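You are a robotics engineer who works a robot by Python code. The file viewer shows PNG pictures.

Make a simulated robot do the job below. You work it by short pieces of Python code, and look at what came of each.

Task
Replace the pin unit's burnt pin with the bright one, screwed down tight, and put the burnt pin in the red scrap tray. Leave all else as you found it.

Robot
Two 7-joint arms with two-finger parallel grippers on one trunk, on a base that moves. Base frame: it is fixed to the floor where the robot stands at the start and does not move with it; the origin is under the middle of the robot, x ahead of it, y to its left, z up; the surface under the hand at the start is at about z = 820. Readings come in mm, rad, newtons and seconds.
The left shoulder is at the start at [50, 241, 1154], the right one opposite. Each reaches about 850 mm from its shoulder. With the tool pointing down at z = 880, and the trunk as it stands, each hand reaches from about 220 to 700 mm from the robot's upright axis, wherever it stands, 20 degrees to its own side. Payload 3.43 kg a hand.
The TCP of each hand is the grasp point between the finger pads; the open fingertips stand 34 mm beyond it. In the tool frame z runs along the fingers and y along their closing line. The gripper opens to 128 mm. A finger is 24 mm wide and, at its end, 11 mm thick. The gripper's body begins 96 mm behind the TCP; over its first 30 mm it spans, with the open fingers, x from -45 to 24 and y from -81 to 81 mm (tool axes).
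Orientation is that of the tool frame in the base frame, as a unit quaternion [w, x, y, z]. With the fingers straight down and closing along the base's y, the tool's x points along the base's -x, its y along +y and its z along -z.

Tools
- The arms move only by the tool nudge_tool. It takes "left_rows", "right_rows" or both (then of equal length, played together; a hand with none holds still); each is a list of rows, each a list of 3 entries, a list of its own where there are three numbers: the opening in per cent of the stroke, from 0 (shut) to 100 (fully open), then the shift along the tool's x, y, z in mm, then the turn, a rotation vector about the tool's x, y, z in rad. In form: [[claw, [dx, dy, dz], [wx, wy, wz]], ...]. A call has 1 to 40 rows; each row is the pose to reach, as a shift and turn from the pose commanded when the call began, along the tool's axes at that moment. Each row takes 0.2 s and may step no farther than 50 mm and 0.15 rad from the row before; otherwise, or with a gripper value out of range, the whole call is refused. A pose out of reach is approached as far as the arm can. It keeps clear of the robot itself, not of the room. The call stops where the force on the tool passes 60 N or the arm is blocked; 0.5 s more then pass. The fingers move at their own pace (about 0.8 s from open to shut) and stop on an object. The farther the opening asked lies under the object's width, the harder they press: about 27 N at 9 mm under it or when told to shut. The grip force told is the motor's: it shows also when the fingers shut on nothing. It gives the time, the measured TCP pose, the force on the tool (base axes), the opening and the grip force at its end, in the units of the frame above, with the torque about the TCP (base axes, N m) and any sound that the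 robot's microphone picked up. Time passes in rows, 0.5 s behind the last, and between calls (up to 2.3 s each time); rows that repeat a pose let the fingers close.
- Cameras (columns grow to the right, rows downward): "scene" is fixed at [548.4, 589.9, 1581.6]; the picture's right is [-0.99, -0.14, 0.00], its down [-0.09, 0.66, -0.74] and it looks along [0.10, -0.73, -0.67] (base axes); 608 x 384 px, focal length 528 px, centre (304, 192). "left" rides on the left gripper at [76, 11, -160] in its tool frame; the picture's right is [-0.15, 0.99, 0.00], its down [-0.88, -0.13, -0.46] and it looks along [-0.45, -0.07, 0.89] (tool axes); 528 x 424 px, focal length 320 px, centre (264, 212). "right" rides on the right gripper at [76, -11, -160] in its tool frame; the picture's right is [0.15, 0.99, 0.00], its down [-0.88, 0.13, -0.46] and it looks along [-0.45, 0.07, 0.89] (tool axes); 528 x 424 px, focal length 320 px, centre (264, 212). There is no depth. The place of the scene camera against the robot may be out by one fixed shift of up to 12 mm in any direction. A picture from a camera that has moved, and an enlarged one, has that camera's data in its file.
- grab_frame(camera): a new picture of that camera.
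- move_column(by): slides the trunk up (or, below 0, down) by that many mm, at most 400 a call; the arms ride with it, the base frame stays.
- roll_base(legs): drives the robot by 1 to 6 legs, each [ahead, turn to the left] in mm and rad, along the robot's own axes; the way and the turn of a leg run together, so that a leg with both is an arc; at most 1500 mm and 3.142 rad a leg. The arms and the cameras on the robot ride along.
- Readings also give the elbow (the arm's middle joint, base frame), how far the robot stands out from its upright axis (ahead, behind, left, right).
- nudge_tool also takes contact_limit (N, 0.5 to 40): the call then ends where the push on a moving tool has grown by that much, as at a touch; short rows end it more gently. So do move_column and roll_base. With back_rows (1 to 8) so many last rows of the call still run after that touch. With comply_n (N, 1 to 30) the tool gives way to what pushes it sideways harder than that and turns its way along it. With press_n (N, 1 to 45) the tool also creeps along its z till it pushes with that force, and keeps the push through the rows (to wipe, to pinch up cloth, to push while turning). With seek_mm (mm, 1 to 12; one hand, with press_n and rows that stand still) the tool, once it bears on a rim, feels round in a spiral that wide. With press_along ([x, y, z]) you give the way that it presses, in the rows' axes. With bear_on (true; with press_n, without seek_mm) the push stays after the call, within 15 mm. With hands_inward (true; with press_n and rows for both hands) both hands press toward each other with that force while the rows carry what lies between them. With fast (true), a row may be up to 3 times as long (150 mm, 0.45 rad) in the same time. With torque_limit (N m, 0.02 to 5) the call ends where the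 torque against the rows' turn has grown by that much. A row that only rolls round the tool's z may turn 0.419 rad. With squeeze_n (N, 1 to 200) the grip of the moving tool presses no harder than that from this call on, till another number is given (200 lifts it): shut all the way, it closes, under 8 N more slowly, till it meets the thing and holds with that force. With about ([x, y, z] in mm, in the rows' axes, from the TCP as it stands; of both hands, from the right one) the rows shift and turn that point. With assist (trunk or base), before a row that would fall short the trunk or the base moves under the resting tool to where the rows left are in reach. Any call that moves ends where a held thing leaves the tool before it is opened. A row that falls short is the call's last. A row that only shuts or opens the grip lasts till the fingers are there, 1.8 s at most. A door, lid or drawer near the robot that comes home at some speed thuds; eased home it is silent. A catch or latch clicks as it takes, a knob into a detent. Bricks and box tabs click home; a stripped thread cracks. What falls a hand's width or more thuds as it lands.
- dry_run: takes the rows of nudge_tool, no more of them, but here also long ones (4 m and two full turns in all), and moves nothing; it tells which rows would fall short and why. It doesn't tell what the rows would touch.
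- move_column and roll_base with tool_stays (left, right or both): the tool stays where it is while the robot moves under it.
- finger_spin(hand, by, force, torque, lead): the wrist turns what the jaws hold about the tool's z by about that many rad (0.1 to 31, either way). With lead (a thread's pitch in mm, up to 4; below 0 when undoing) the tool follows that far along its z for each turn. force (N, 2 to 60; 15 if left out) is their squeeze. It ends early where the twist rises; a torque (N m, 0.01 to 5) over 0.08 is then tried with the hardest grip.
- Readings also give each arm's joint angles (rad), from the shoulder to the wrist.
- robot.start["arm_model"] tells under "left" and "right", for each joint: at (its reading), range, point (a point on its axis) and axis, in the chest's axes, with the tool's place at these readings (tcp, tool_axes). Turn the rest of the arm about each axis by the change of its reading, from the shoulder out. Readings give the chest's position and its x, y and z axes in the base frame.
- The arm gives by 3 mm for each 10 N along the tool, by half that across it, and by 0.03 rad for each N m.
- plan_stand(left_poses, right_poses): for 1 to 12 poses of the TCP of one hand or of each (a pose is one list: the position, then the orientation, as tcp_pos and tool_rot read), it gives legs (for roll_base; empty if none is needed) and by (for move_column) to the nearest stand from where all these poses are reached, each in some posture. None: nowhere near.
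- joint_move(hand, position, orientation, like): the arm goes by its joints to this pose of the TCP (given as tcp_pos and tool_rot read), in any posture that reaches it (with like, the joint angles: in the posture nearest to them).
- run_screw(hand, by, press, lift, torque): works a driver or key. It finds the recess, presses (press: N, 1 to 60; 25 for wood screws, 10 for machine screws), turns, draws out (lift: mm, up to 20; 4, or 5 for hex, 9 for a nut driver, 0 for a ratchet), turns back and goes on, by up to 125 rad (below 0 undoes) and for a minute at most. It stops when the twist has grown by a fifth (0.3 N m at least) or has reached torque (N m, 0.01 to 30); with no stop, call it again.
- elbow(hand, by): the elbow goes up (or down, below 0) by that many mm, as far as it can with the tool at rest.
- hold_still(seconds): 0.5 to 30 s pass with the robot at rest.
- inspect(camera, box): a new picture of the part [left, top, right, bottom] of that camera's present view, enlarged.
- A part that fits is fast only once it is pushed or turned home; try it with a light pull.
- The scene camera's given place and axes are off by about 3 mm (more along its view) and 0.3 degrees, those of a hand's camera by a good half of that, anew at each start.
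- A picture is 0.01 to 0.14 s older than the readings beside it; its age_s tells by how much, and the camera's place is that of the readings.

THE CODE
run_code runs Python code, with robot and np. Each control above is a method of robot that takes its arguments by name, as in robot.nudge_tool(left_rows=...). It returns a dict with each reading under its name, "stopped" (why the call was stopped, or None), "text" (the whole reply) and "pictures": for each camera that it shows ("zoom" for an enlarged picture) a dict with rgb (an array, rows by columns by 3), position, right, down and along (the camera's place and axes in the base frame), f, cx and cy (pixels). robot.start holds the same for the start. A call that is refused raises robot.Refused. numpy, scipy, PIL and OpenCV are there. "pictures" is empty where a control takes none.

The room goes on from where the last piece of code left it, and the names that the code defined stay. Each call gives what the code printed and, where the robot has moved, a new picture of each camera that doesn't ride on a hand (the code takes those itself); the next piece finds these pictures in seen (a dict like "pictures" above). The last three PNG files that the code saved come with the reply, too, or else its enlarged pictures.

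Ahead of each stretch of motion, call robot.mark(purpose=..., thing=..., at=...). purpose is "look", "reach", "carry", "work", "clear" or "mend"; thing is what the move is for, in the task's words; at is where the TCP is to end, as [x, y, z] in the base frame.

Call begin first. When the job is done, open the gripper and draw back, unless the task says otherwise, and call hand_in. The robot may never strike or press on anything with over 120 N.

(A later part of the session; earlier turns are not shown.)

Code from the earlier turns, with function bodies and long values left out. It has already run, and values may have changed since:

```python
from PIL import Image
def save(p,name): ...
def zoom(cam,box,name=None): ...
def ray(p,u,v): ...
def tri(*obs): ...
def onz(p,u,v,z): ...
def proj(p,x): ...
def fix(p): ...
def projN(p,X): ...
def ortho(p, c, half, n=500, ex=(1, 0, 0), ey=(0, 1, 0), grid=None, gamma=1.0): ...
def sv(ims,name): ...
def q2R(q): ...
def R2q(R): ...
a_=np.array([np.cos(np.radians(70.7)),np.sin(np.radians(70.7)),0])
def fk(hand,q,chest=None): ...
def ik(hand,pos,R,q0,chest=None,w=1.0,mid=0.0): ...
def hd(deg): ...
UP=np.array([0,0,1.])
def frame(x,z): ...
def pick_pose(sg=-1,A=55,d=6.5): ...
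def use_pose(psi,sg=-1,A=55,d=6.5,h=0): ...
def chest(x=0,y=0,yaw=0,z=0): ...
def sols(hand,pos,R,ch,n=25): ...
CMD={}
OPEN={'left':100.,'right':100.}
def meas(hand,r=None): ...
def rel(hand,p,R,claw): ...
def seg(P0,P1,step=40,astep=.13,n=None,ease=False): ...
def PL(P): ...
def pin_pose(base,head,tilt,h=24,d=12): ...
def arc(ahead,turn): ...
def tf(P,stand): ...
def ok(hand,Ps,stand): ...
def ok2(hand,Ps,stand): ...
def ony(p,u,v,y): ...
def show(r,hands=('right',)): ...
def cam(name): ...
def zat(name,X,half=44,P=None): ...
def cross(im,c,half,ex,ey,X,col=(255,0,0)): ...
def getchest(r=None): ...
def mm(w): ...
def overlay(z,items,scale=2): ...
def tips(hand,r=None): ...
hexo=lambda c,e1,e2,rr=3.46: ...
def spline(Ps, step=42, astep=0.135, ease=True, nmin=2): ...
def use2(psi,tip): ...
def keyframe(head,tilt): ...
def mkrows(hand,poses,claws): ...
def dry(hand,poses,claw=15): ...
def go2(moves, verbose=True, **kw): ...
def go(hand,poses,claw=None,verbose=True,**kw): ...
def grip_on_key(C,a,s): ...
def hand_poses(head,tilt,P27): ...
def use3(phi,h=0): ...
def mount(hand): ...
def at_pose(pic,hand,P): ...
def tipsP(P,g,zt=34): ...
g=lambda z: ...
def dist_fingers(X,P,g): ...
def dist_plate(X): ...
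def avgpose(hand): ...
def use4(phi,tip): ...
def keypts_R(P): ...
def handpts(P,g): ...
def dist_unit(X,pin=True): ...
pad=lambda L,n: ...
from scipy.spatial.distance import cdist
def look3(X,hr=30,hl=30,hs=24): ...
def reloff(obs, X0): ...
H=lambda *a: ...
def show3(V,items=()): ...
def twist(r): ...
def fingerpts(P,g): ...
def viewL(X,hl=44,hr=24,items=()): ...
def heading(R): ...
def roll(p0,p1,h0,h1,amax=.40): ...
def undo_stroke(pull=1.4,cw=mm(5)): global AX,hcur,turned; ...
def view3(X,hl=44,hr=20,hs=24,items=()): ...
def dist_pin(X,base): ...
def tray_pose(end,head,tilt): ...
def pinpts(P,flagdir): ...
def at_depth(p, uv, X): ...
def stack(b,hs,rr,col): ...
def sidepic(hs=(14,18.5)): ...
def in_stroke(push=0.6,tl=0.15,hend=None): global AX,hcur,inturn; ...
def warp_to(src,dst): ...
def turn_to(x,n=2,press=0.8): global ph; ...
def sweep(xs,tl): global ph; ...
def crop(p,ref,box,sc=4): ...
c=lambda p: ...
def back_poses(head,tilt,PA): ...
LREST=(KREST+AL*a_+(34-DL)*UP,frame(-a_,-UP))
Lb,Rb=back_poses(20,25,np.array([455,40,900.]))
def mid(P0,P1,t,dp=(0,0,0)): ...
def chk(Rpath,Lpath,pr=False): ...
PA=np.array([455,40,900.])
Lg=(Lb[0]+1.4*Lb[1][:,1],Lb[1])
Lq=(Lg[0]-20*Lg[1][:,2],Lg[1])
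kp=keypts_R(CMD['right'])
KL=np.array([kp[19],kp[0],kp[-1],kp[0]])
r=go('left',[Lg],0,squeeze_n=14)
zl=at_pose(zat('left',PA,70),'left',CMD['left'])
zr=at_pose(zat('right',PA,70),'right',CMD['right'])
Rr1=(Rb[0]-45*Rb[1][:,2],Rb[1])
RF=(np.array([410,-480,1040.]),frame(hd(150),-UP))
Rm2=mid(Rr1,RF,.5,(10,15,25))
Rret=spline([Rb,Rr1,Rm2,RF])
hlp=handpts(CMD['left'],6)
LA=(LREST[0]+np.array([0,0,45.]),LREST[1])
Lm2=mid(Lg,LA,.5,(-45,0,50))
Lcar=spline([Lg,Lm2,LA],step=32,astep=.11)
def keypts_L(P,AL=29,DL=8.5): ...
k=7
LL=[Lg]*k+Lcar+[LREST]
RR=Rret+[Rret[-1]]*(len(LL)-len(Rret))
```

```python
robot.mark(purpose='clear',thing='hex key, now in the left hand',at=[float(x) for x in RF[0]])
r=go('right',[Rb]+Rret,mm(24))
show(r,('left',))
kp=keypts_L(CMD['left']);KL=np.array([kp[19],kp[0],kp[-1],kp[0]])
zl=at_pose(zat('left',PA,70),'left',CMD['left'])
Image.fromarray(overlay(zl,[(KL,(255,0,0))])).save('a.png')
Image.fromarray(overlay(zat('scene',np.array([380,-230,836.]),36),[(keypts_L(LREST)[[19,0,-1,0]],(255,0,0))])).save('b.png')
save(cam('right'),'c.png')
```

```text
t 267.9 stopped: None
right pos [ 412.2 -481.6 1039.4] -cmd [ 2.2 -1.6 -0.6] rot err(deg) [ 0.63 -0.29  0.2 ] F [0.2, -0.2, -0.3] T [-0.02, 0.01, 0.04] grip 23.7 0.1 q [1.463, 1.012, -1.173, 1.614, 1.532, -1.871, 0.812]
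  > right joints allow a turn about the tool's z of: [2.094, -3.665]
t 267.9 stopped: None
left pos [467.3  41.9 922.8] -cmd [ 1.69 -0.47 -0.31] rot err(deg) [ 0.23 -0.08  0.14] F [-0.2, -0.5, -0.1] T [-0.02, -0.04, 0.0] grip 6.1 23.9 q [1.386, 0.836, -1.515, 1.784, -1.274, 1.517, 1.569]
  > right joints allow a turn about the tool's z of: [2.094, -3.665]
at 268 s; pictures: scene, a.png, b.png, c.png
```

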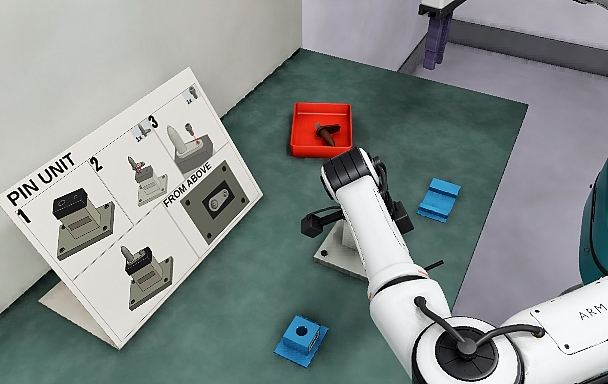

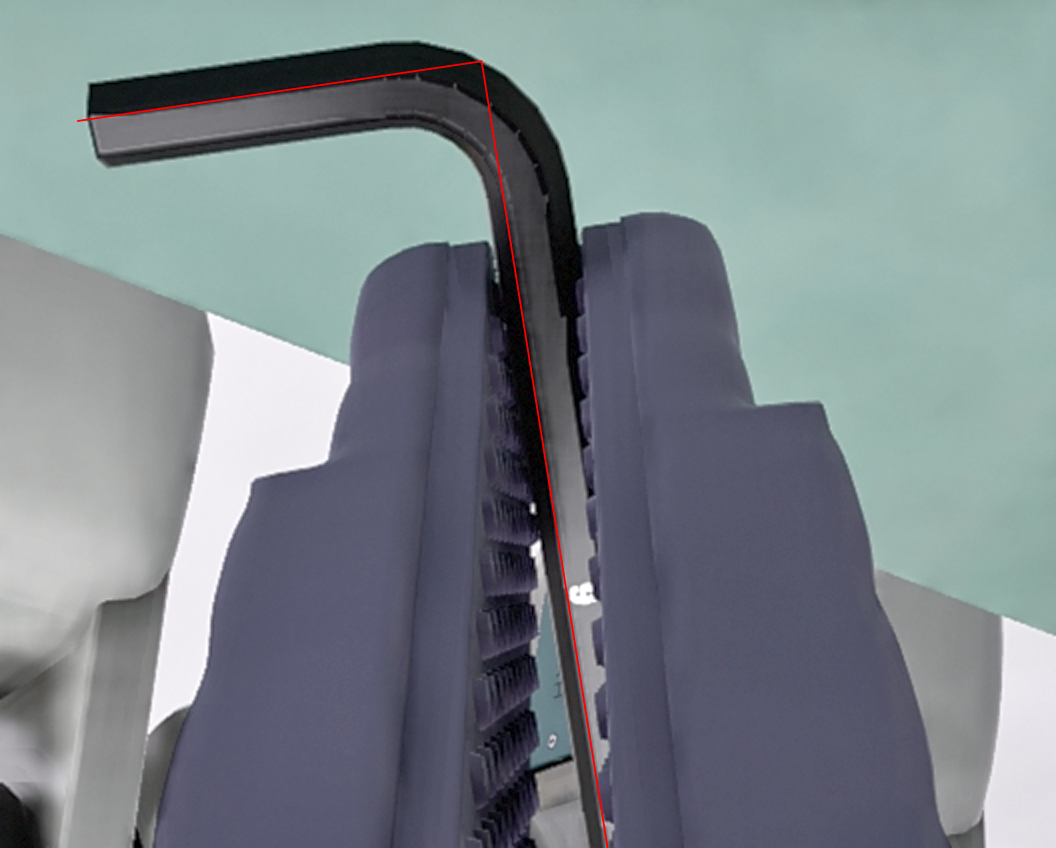

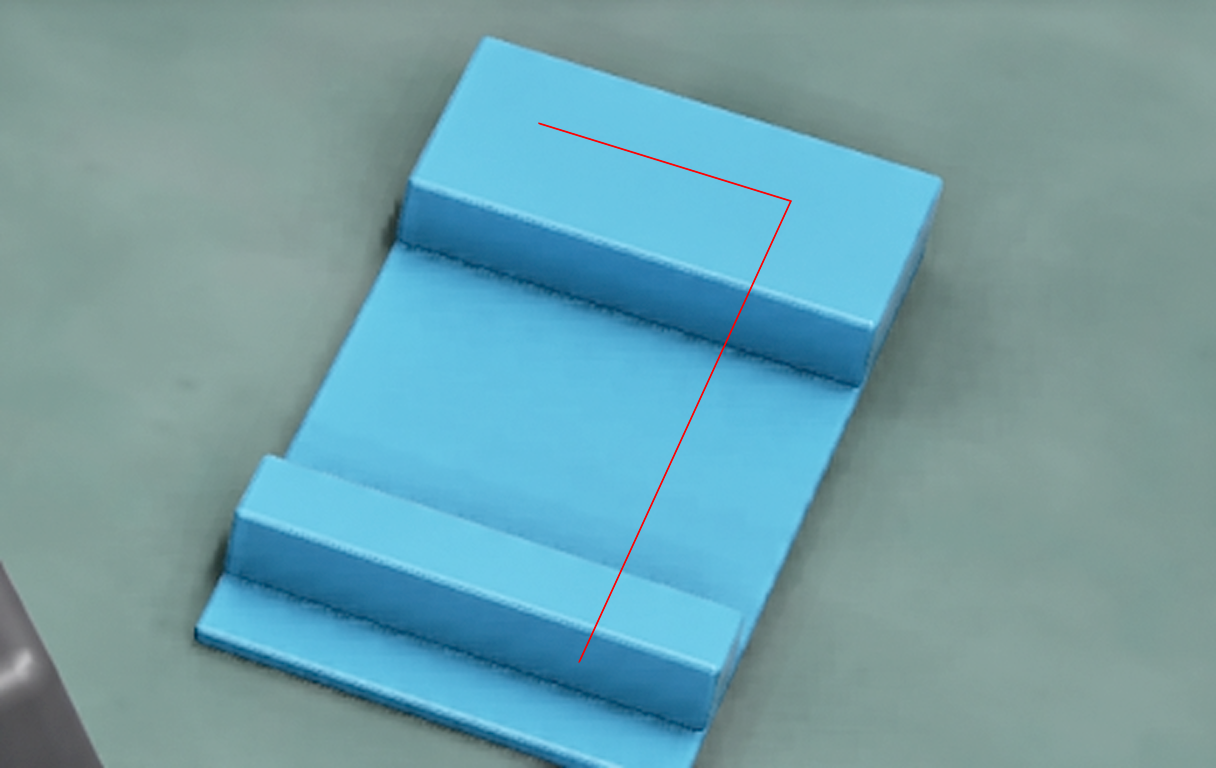

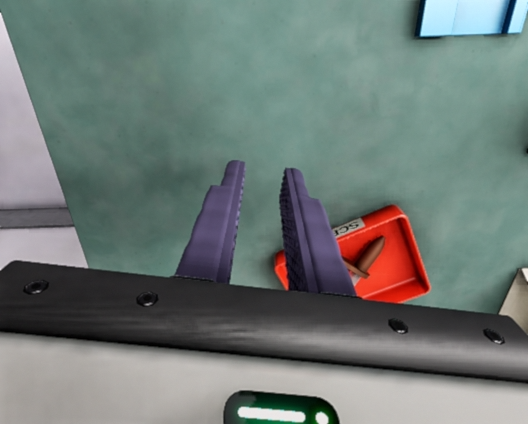

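```python
LA=(LREST[0]+np.array([0,0,25.]),LREST[1]);LA2=(LREST[0]+np.array([2,6,50.]),LREST[1])
Lm2=mid(Lg,LA2,.5,(-40,0,40))
Lcar=spline([Lg,Lm2,LA2,LA],step=32,astep=.11)
print(len(Lcar),min(float(dist_unit(keypts_L(P))) for P in Lcar),min(float(dist_unit(handpts(P,6))) for P in Lcar))
t=dry('left',Lcar+[LREST],0);print(t)
if t.startswith('every'):
    robot.mark(purpose='carry',thing='hex key to its rest',at=[float(x) for x in LREST[0]])
    r=go('left',Lcar,0)
    it=[(keypts_L(LREST)[[19,0,-1,0]],(255,0,0)),(keypts_L(CMD['left'])[[19,0,-1,0]],(0,255,0))]
    X=np.array([372,-240,840.])
    Image.fromarray(overlay(at_pose(zat('left',X,110),'left',CMD['left']),it)).save('a.png')
    Image.fromarray(overlay(zat('scene',X,36),it)).save('b.png')
    Image.fromarray(overlay(at_pose(zat('right',X,70),'right',CMD['right']),it)).save('c.png')
```

```text
24 41.60000000000002 32.10000000000002
every row is in reach
t 273.2 stopped: None
left pos [ 366.9 -239.   887.5] -cmd [1.55 0.26 0.4 ] rot err(deg) [ 0.07 -0.09  0.18] F [0.5, 0.5, 0.5] T [0.03, 0.02, 0.0] grip 6.1 24.0 q [1.428, -0.176, -1.658, 1.391, -1.7, 1.489, -0.031]
  > left joints allow a turn about the tool's z of: [2.967, -3.142]
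at 273 s; pictures: scene, a.png, b.png, c.png
```

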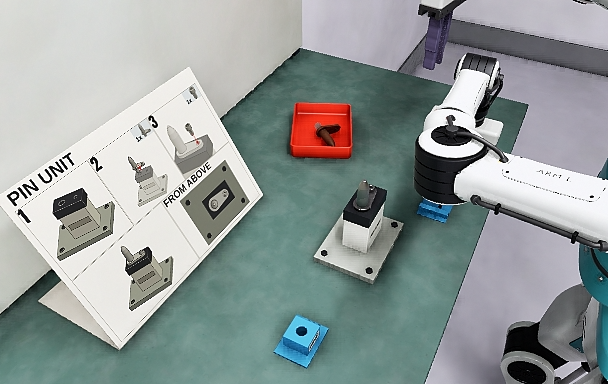

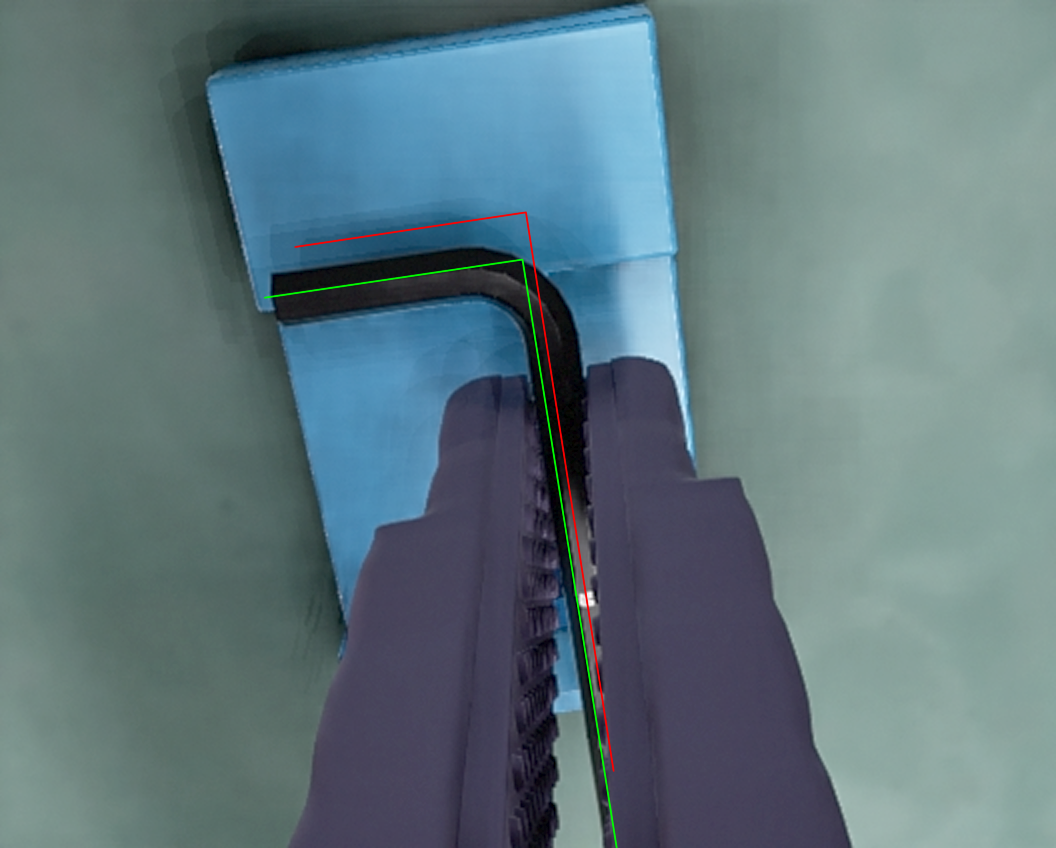

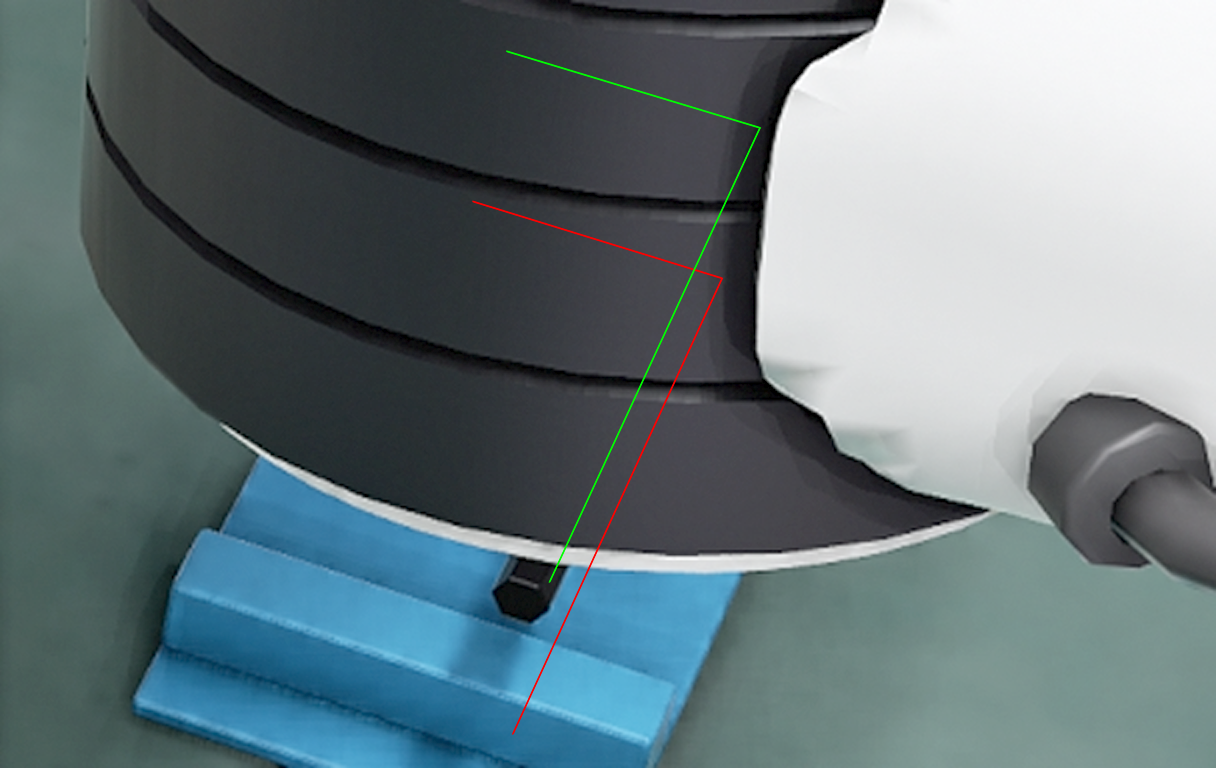

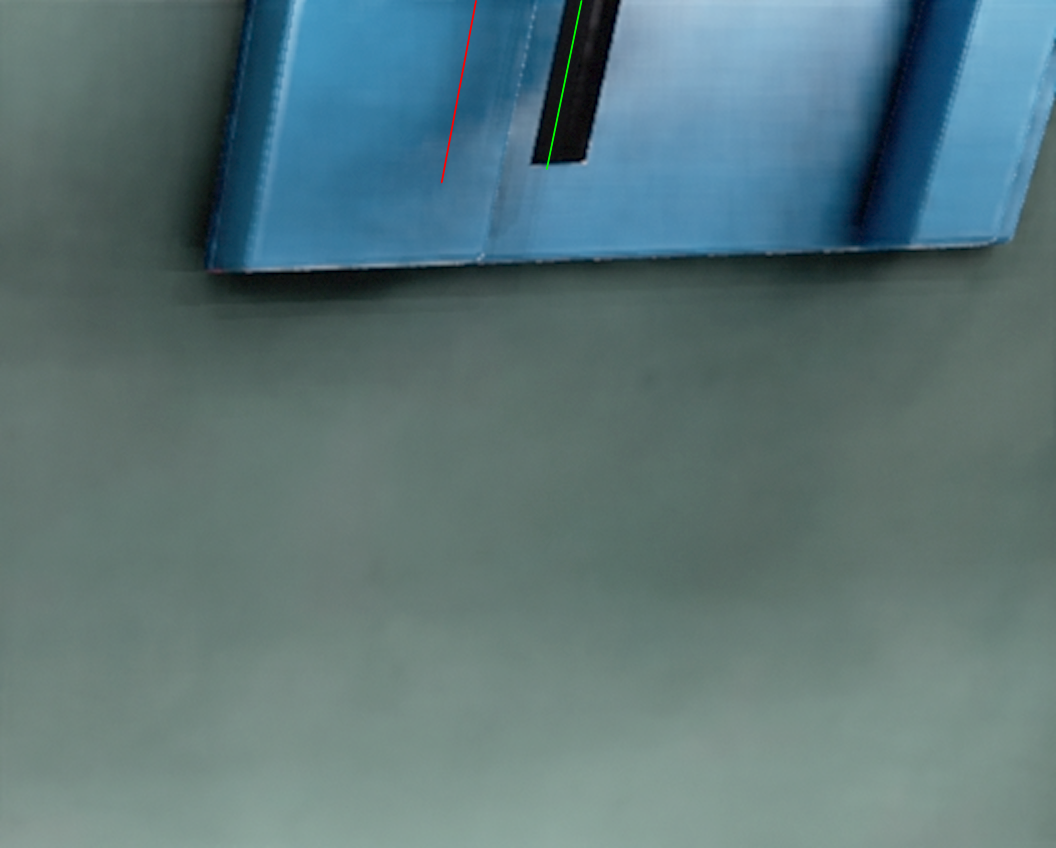

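```python
robot.mark(purpose='carry',thing='hex key onto its rest',at=[float(x) for x in LREST[0]])
P_=[(LREST[0]+np.array([0,0,h]),LREST[1]) for h in (15,8,4,2.5,1.5,.7,0,-.6,-1.2,-1.8)]
r=go('left',P_,0,contact_limit=2)
it=[(keypts_L(LREST)[[19,0,-1,0]],(255,0,0))]
Image.fromarray(overlay(at_pose(zat('left',X,110),'left',CMD['left']),it)).save('a.png')
Image.fromarray(overlay(zat('scene',np.array([386,-185,836.]),20),it)).save('b.png')
Image.fromarray(overlay(at_pose(zat('right',np.array([386,-277,836.]),40),'right',CMD['right']),it)).save('c.png')
```

```text
t 276.2 stopped: stopped in row 10 (left hand): the force on the tool changed by as much as was asked; the commanded pose now lies on the row's line, as far along as the tool got
left pos [ 366.8 -239.5  861.9] -cmd [ 1.45 -0.24  1.6 ] rot err(deg) [0.   0.   0.18] F [0.1, 0.5, 0.1] T [0.0, 0.0, 0.01] grip 6.1 24.1 q [1.386, -0.178, -1.696, 1.372, -1.733, 1.447, -0.038]
  > left joints allow a turn about the tool's z of: [2.967, -3.142]
  > stopped in row 10 (left hand): the force on the tool changed by as much as was asked; the commanded pose now lies on the row's line, as far along as the tool got
at 276 s; pictures: scene, a.png, b.png, c.png
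```

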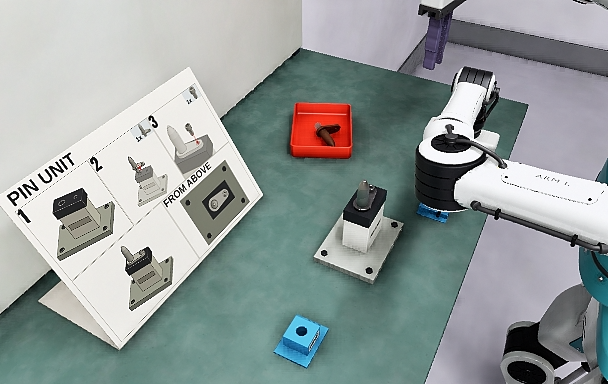

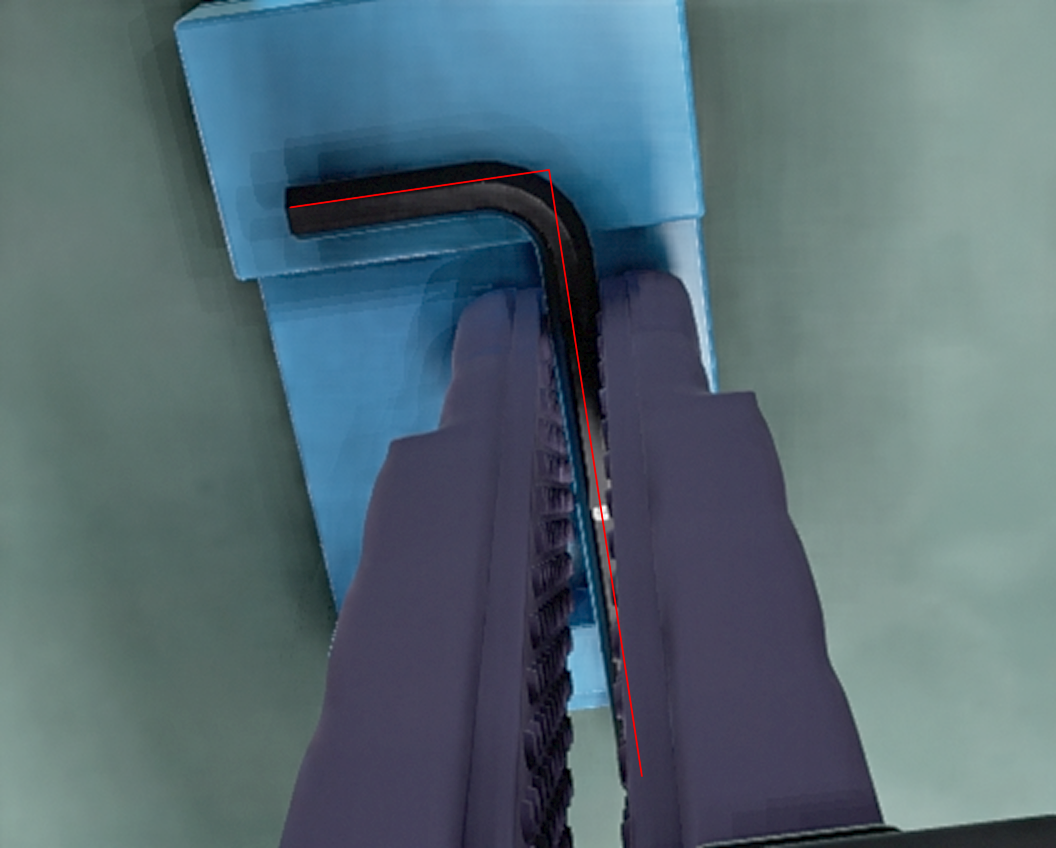

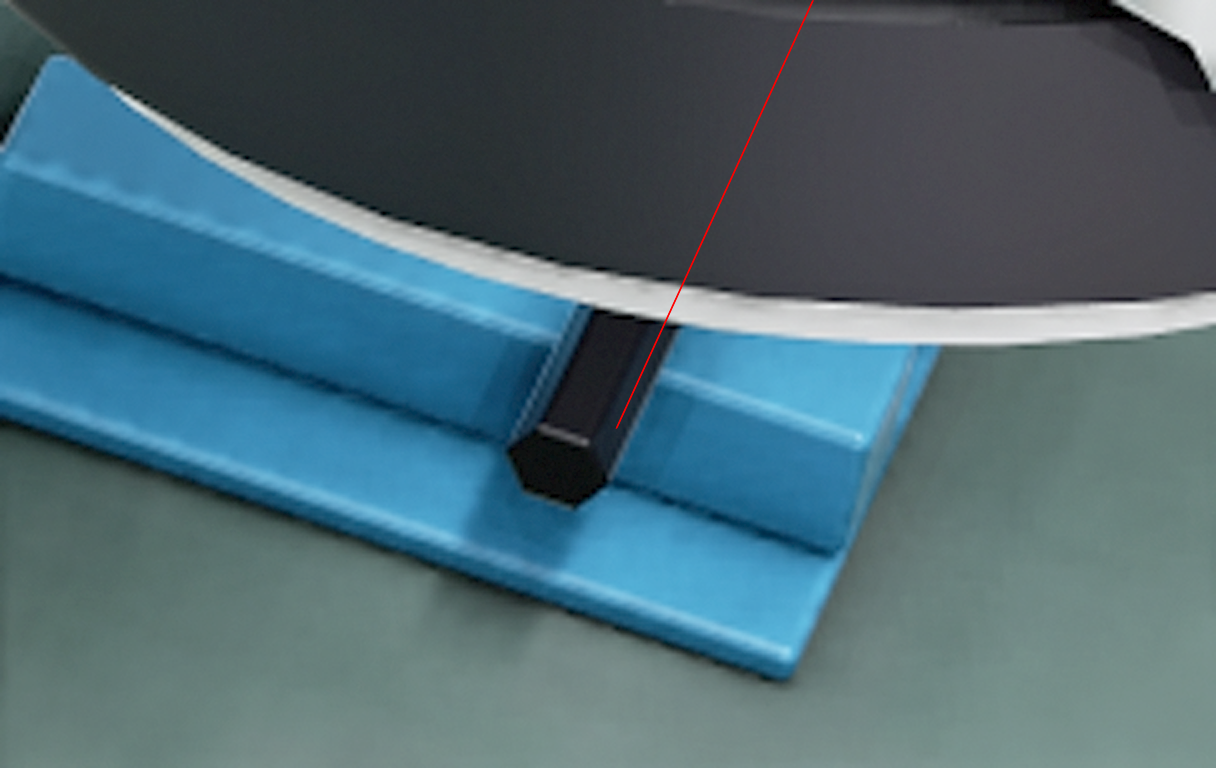

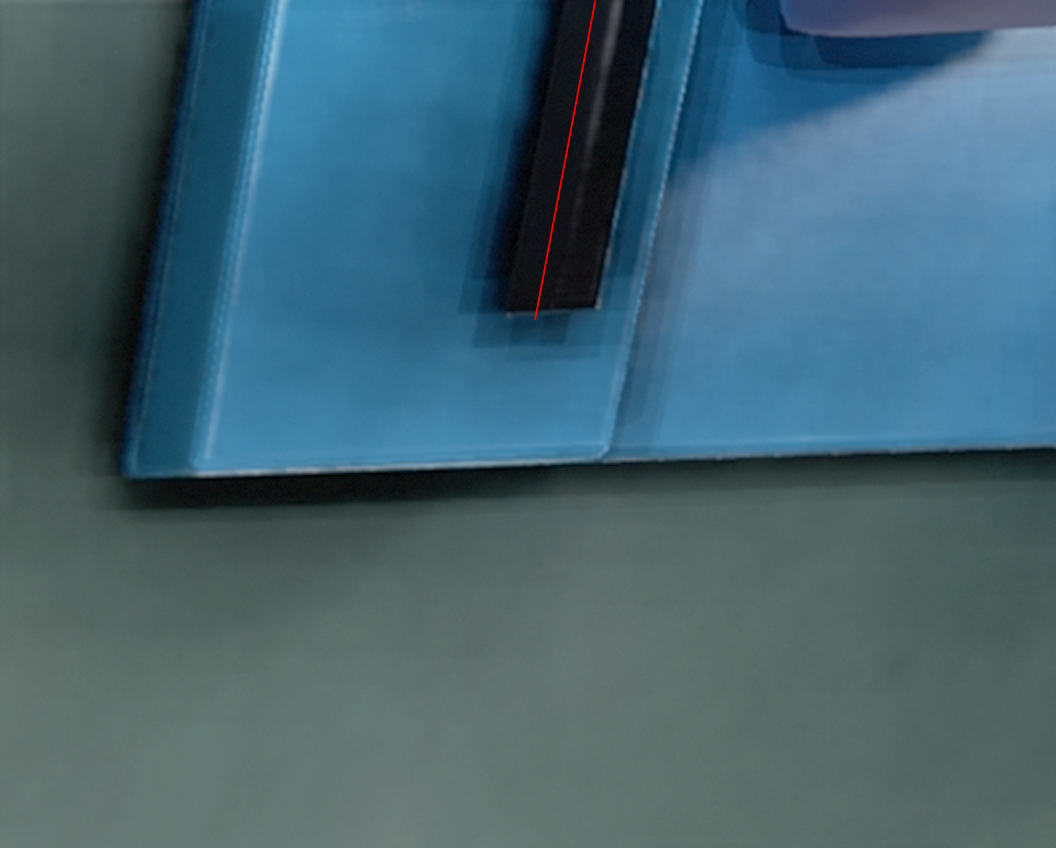

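```python
P0=CMD['left'];P1=(P0[0]+np.array([0,0,45.]),P0[1])
LF=(np.array([420,150,1060.]),frame(hd(-75),-UP))
P2=mid(P1,LF,.3,(-5,0,55))
Lret=spline([P0,P1,P2,LF],step=40)
cl=[mm(18)]+[mm(18) if P[0][2]<P0[0][2]+35 else None for P in Lret]
k0=cl.index(None);cl=cl[:k0]+list(np.minimum(100,mm(18)+(100-mm(18))*np.arange(1,len(cl)-k0+1)/6))
print(len(Lret),np.round(cl),[round(float(dist_unit(handpts(P,c*1.28)))) for P,c in zip(Lret,cl[1:])])
t=dry('left',Lret,30);print(t)
if t.startswith('every'):
    robot.mark(purpose='clear',thing='hex key on its rest',at=[float(x) for x in LF[0]])
    r=go('left',[P0],mm(18),verbose=False)
    n=len(Lret)
    r=go2({'left':(Lret,cl[1:]),'right':([CMD['right']]*n,[max(OPEN['right'],c) for c in cl[1:]])})
    it=[(keypts_L((LREST[0]-6*a_,LREST[1]))[[19,0,-1,0]],(255,0,0))]
    Image.fromarray(overlay(zat('scene',np.array([378,-235,836.]),40),it)).save('a.png')
    Image.fromarray(overlay(zat('scene',np.array([532,-105,940.]),44),[])).save('b.png')
    Image.fromarray(overlay(zat('scene',np.array([650,-440,840.]),52),[])).save('c.png')
```

```text
15 [ 14.  14.  28.  43.  57.  71.  86. 100. 100. 100. 100. 100. 100. 100. 100. 100.] [19, 45, 80, 103, 77, 62, 63, 73, 78, 100, 131, 163, 198, 205, 205]
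every row is in reach
t 280.5 stopped: None
left pos [ 420.   150.3 1061.8] -cmd [0.  0.3 1.8] rot err(deg) [-0.02  0.16 -0.05] F [-0.5, 0.0, 0.3] T [0.01, 0.01, 0.0] grip 127.9 0.1 q [1.63, 1.173, -1.218, 2.34, -1.26, 1.843, 0.197]
right pos [ 411.8 -481.9 1039.2] -cmd [ 1.8 -1.9 -0.8] rot err(deg) [ 0.72 -0.43  0.2 ] F [0.4, -0.5, 0.3] T [0.01, -0.02, 0.02] grip 128.0 0.0 q [1.461, 1.014, -1.171, 1.616, 1.532, -1.869, 0.812]
  > left joints allow a turn about the tool's z of: [3.142, -2.793]
  > right joints allow a turn about the tool's z of: [2.094, -3.665]
at 280 s; pictures: scene, a.png, b.png, c.png
```

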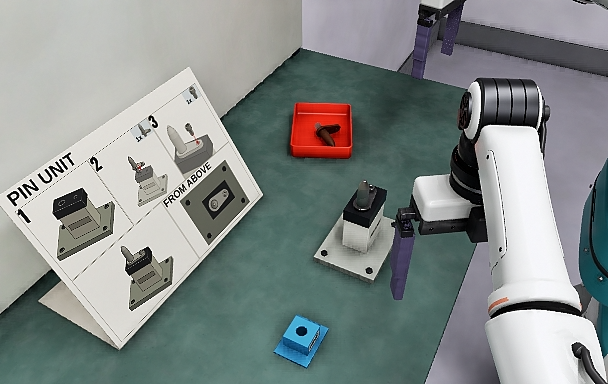

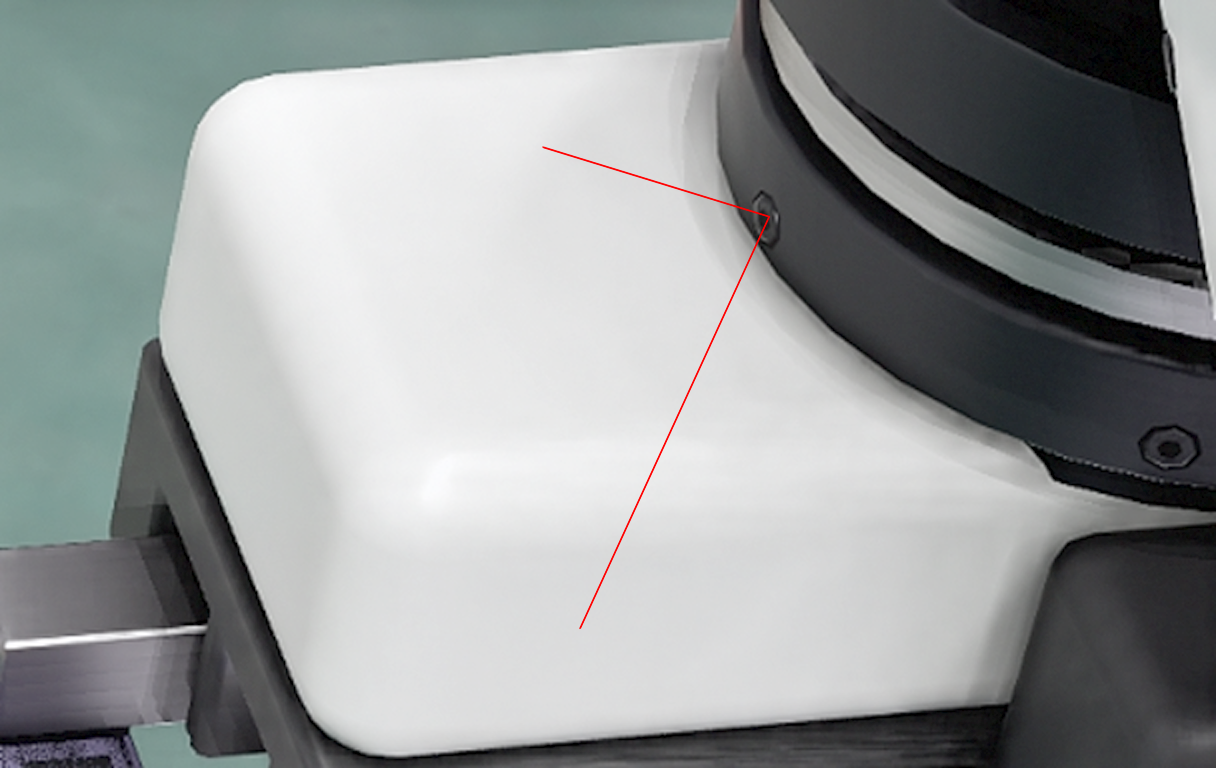

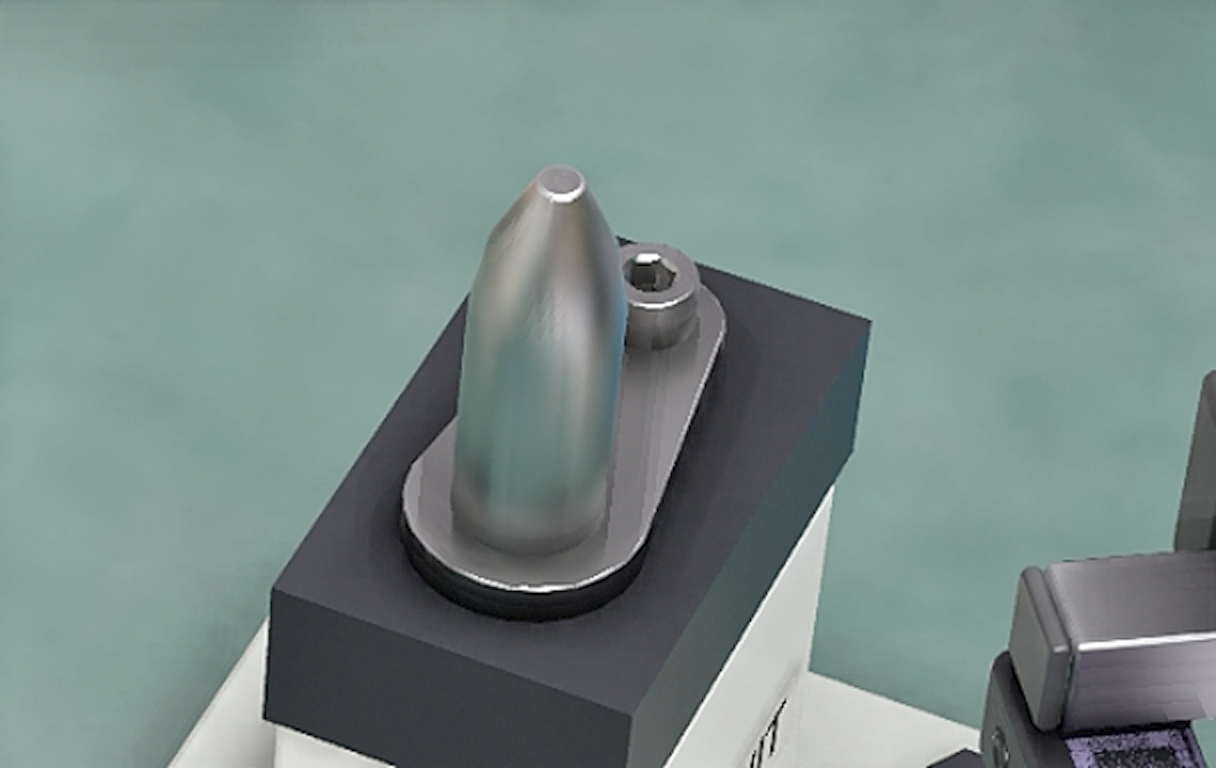

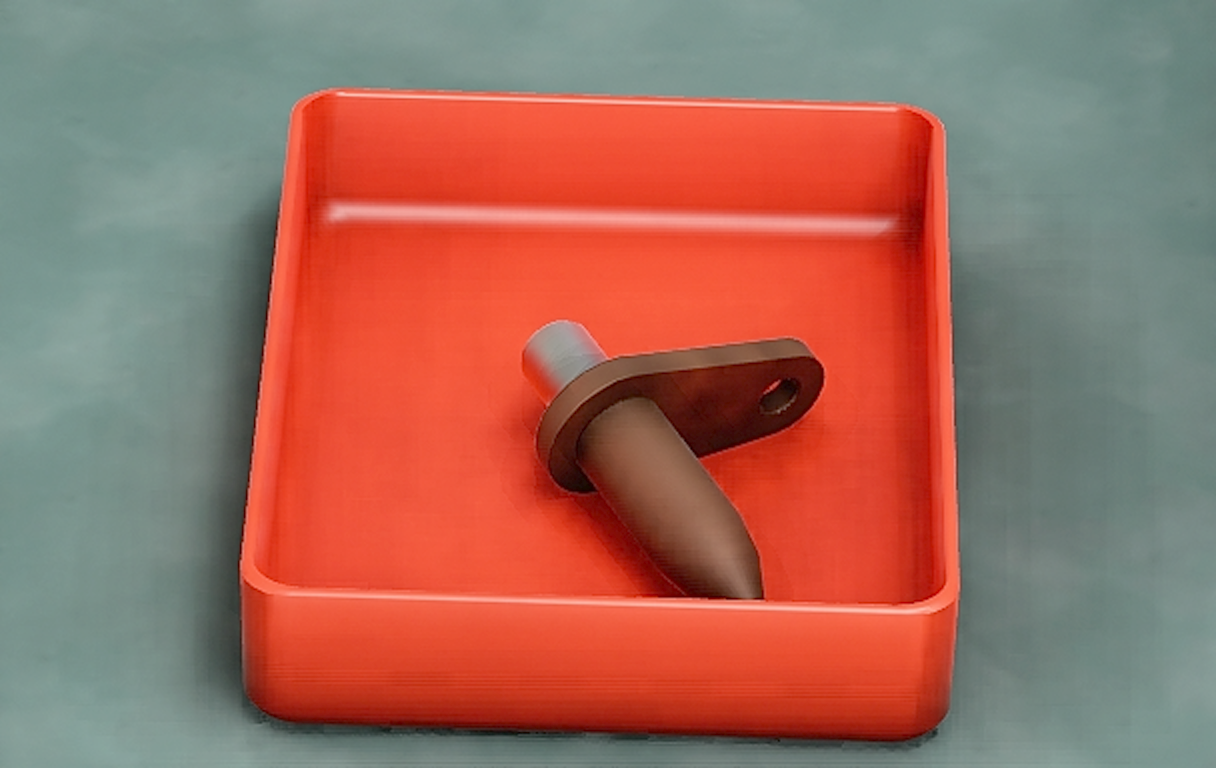

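```python
sv([g(cam('left')),g(cam('right'))],'a.png')
Image.fromarray(overlay(at_pose(zat('right',np.array([386,-240,836.]),80),'right',CMD['right']),it)).save('b.png')
sv([robot.start['pictures']['scene']['rgb'],cam('scene')['rgb']],'c.png')
```

```text
at 280 s; pictures: a.png, b.png, c.png
```

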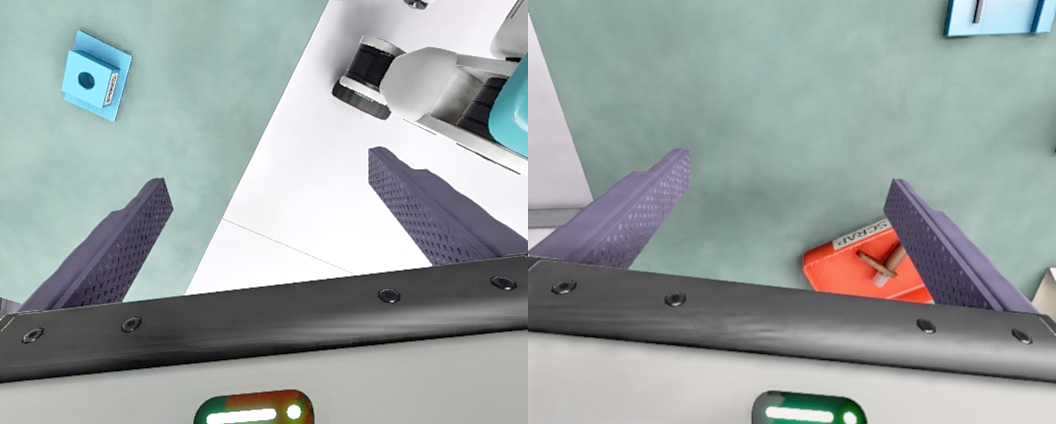

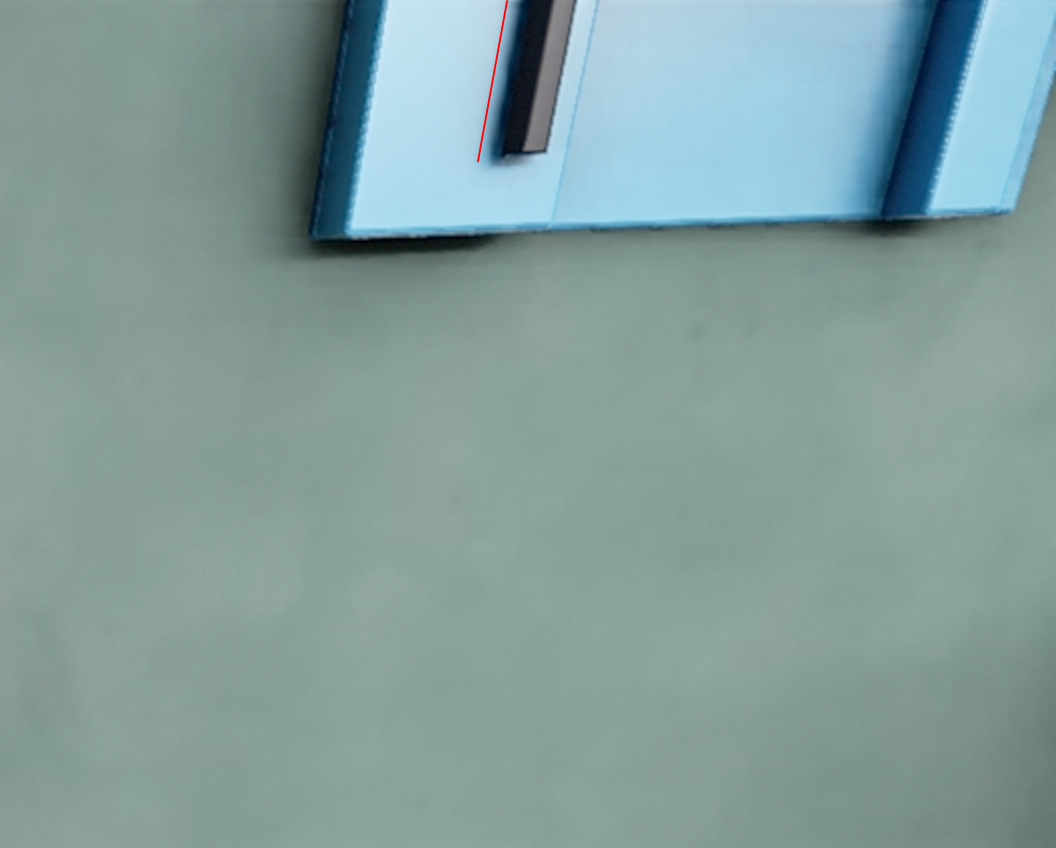

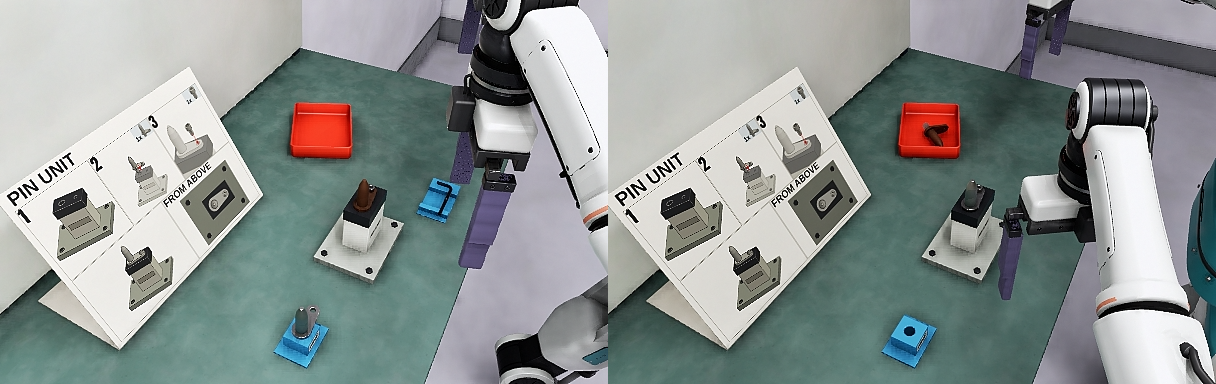

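Request:
hand_in()

```text
Handed in.
```

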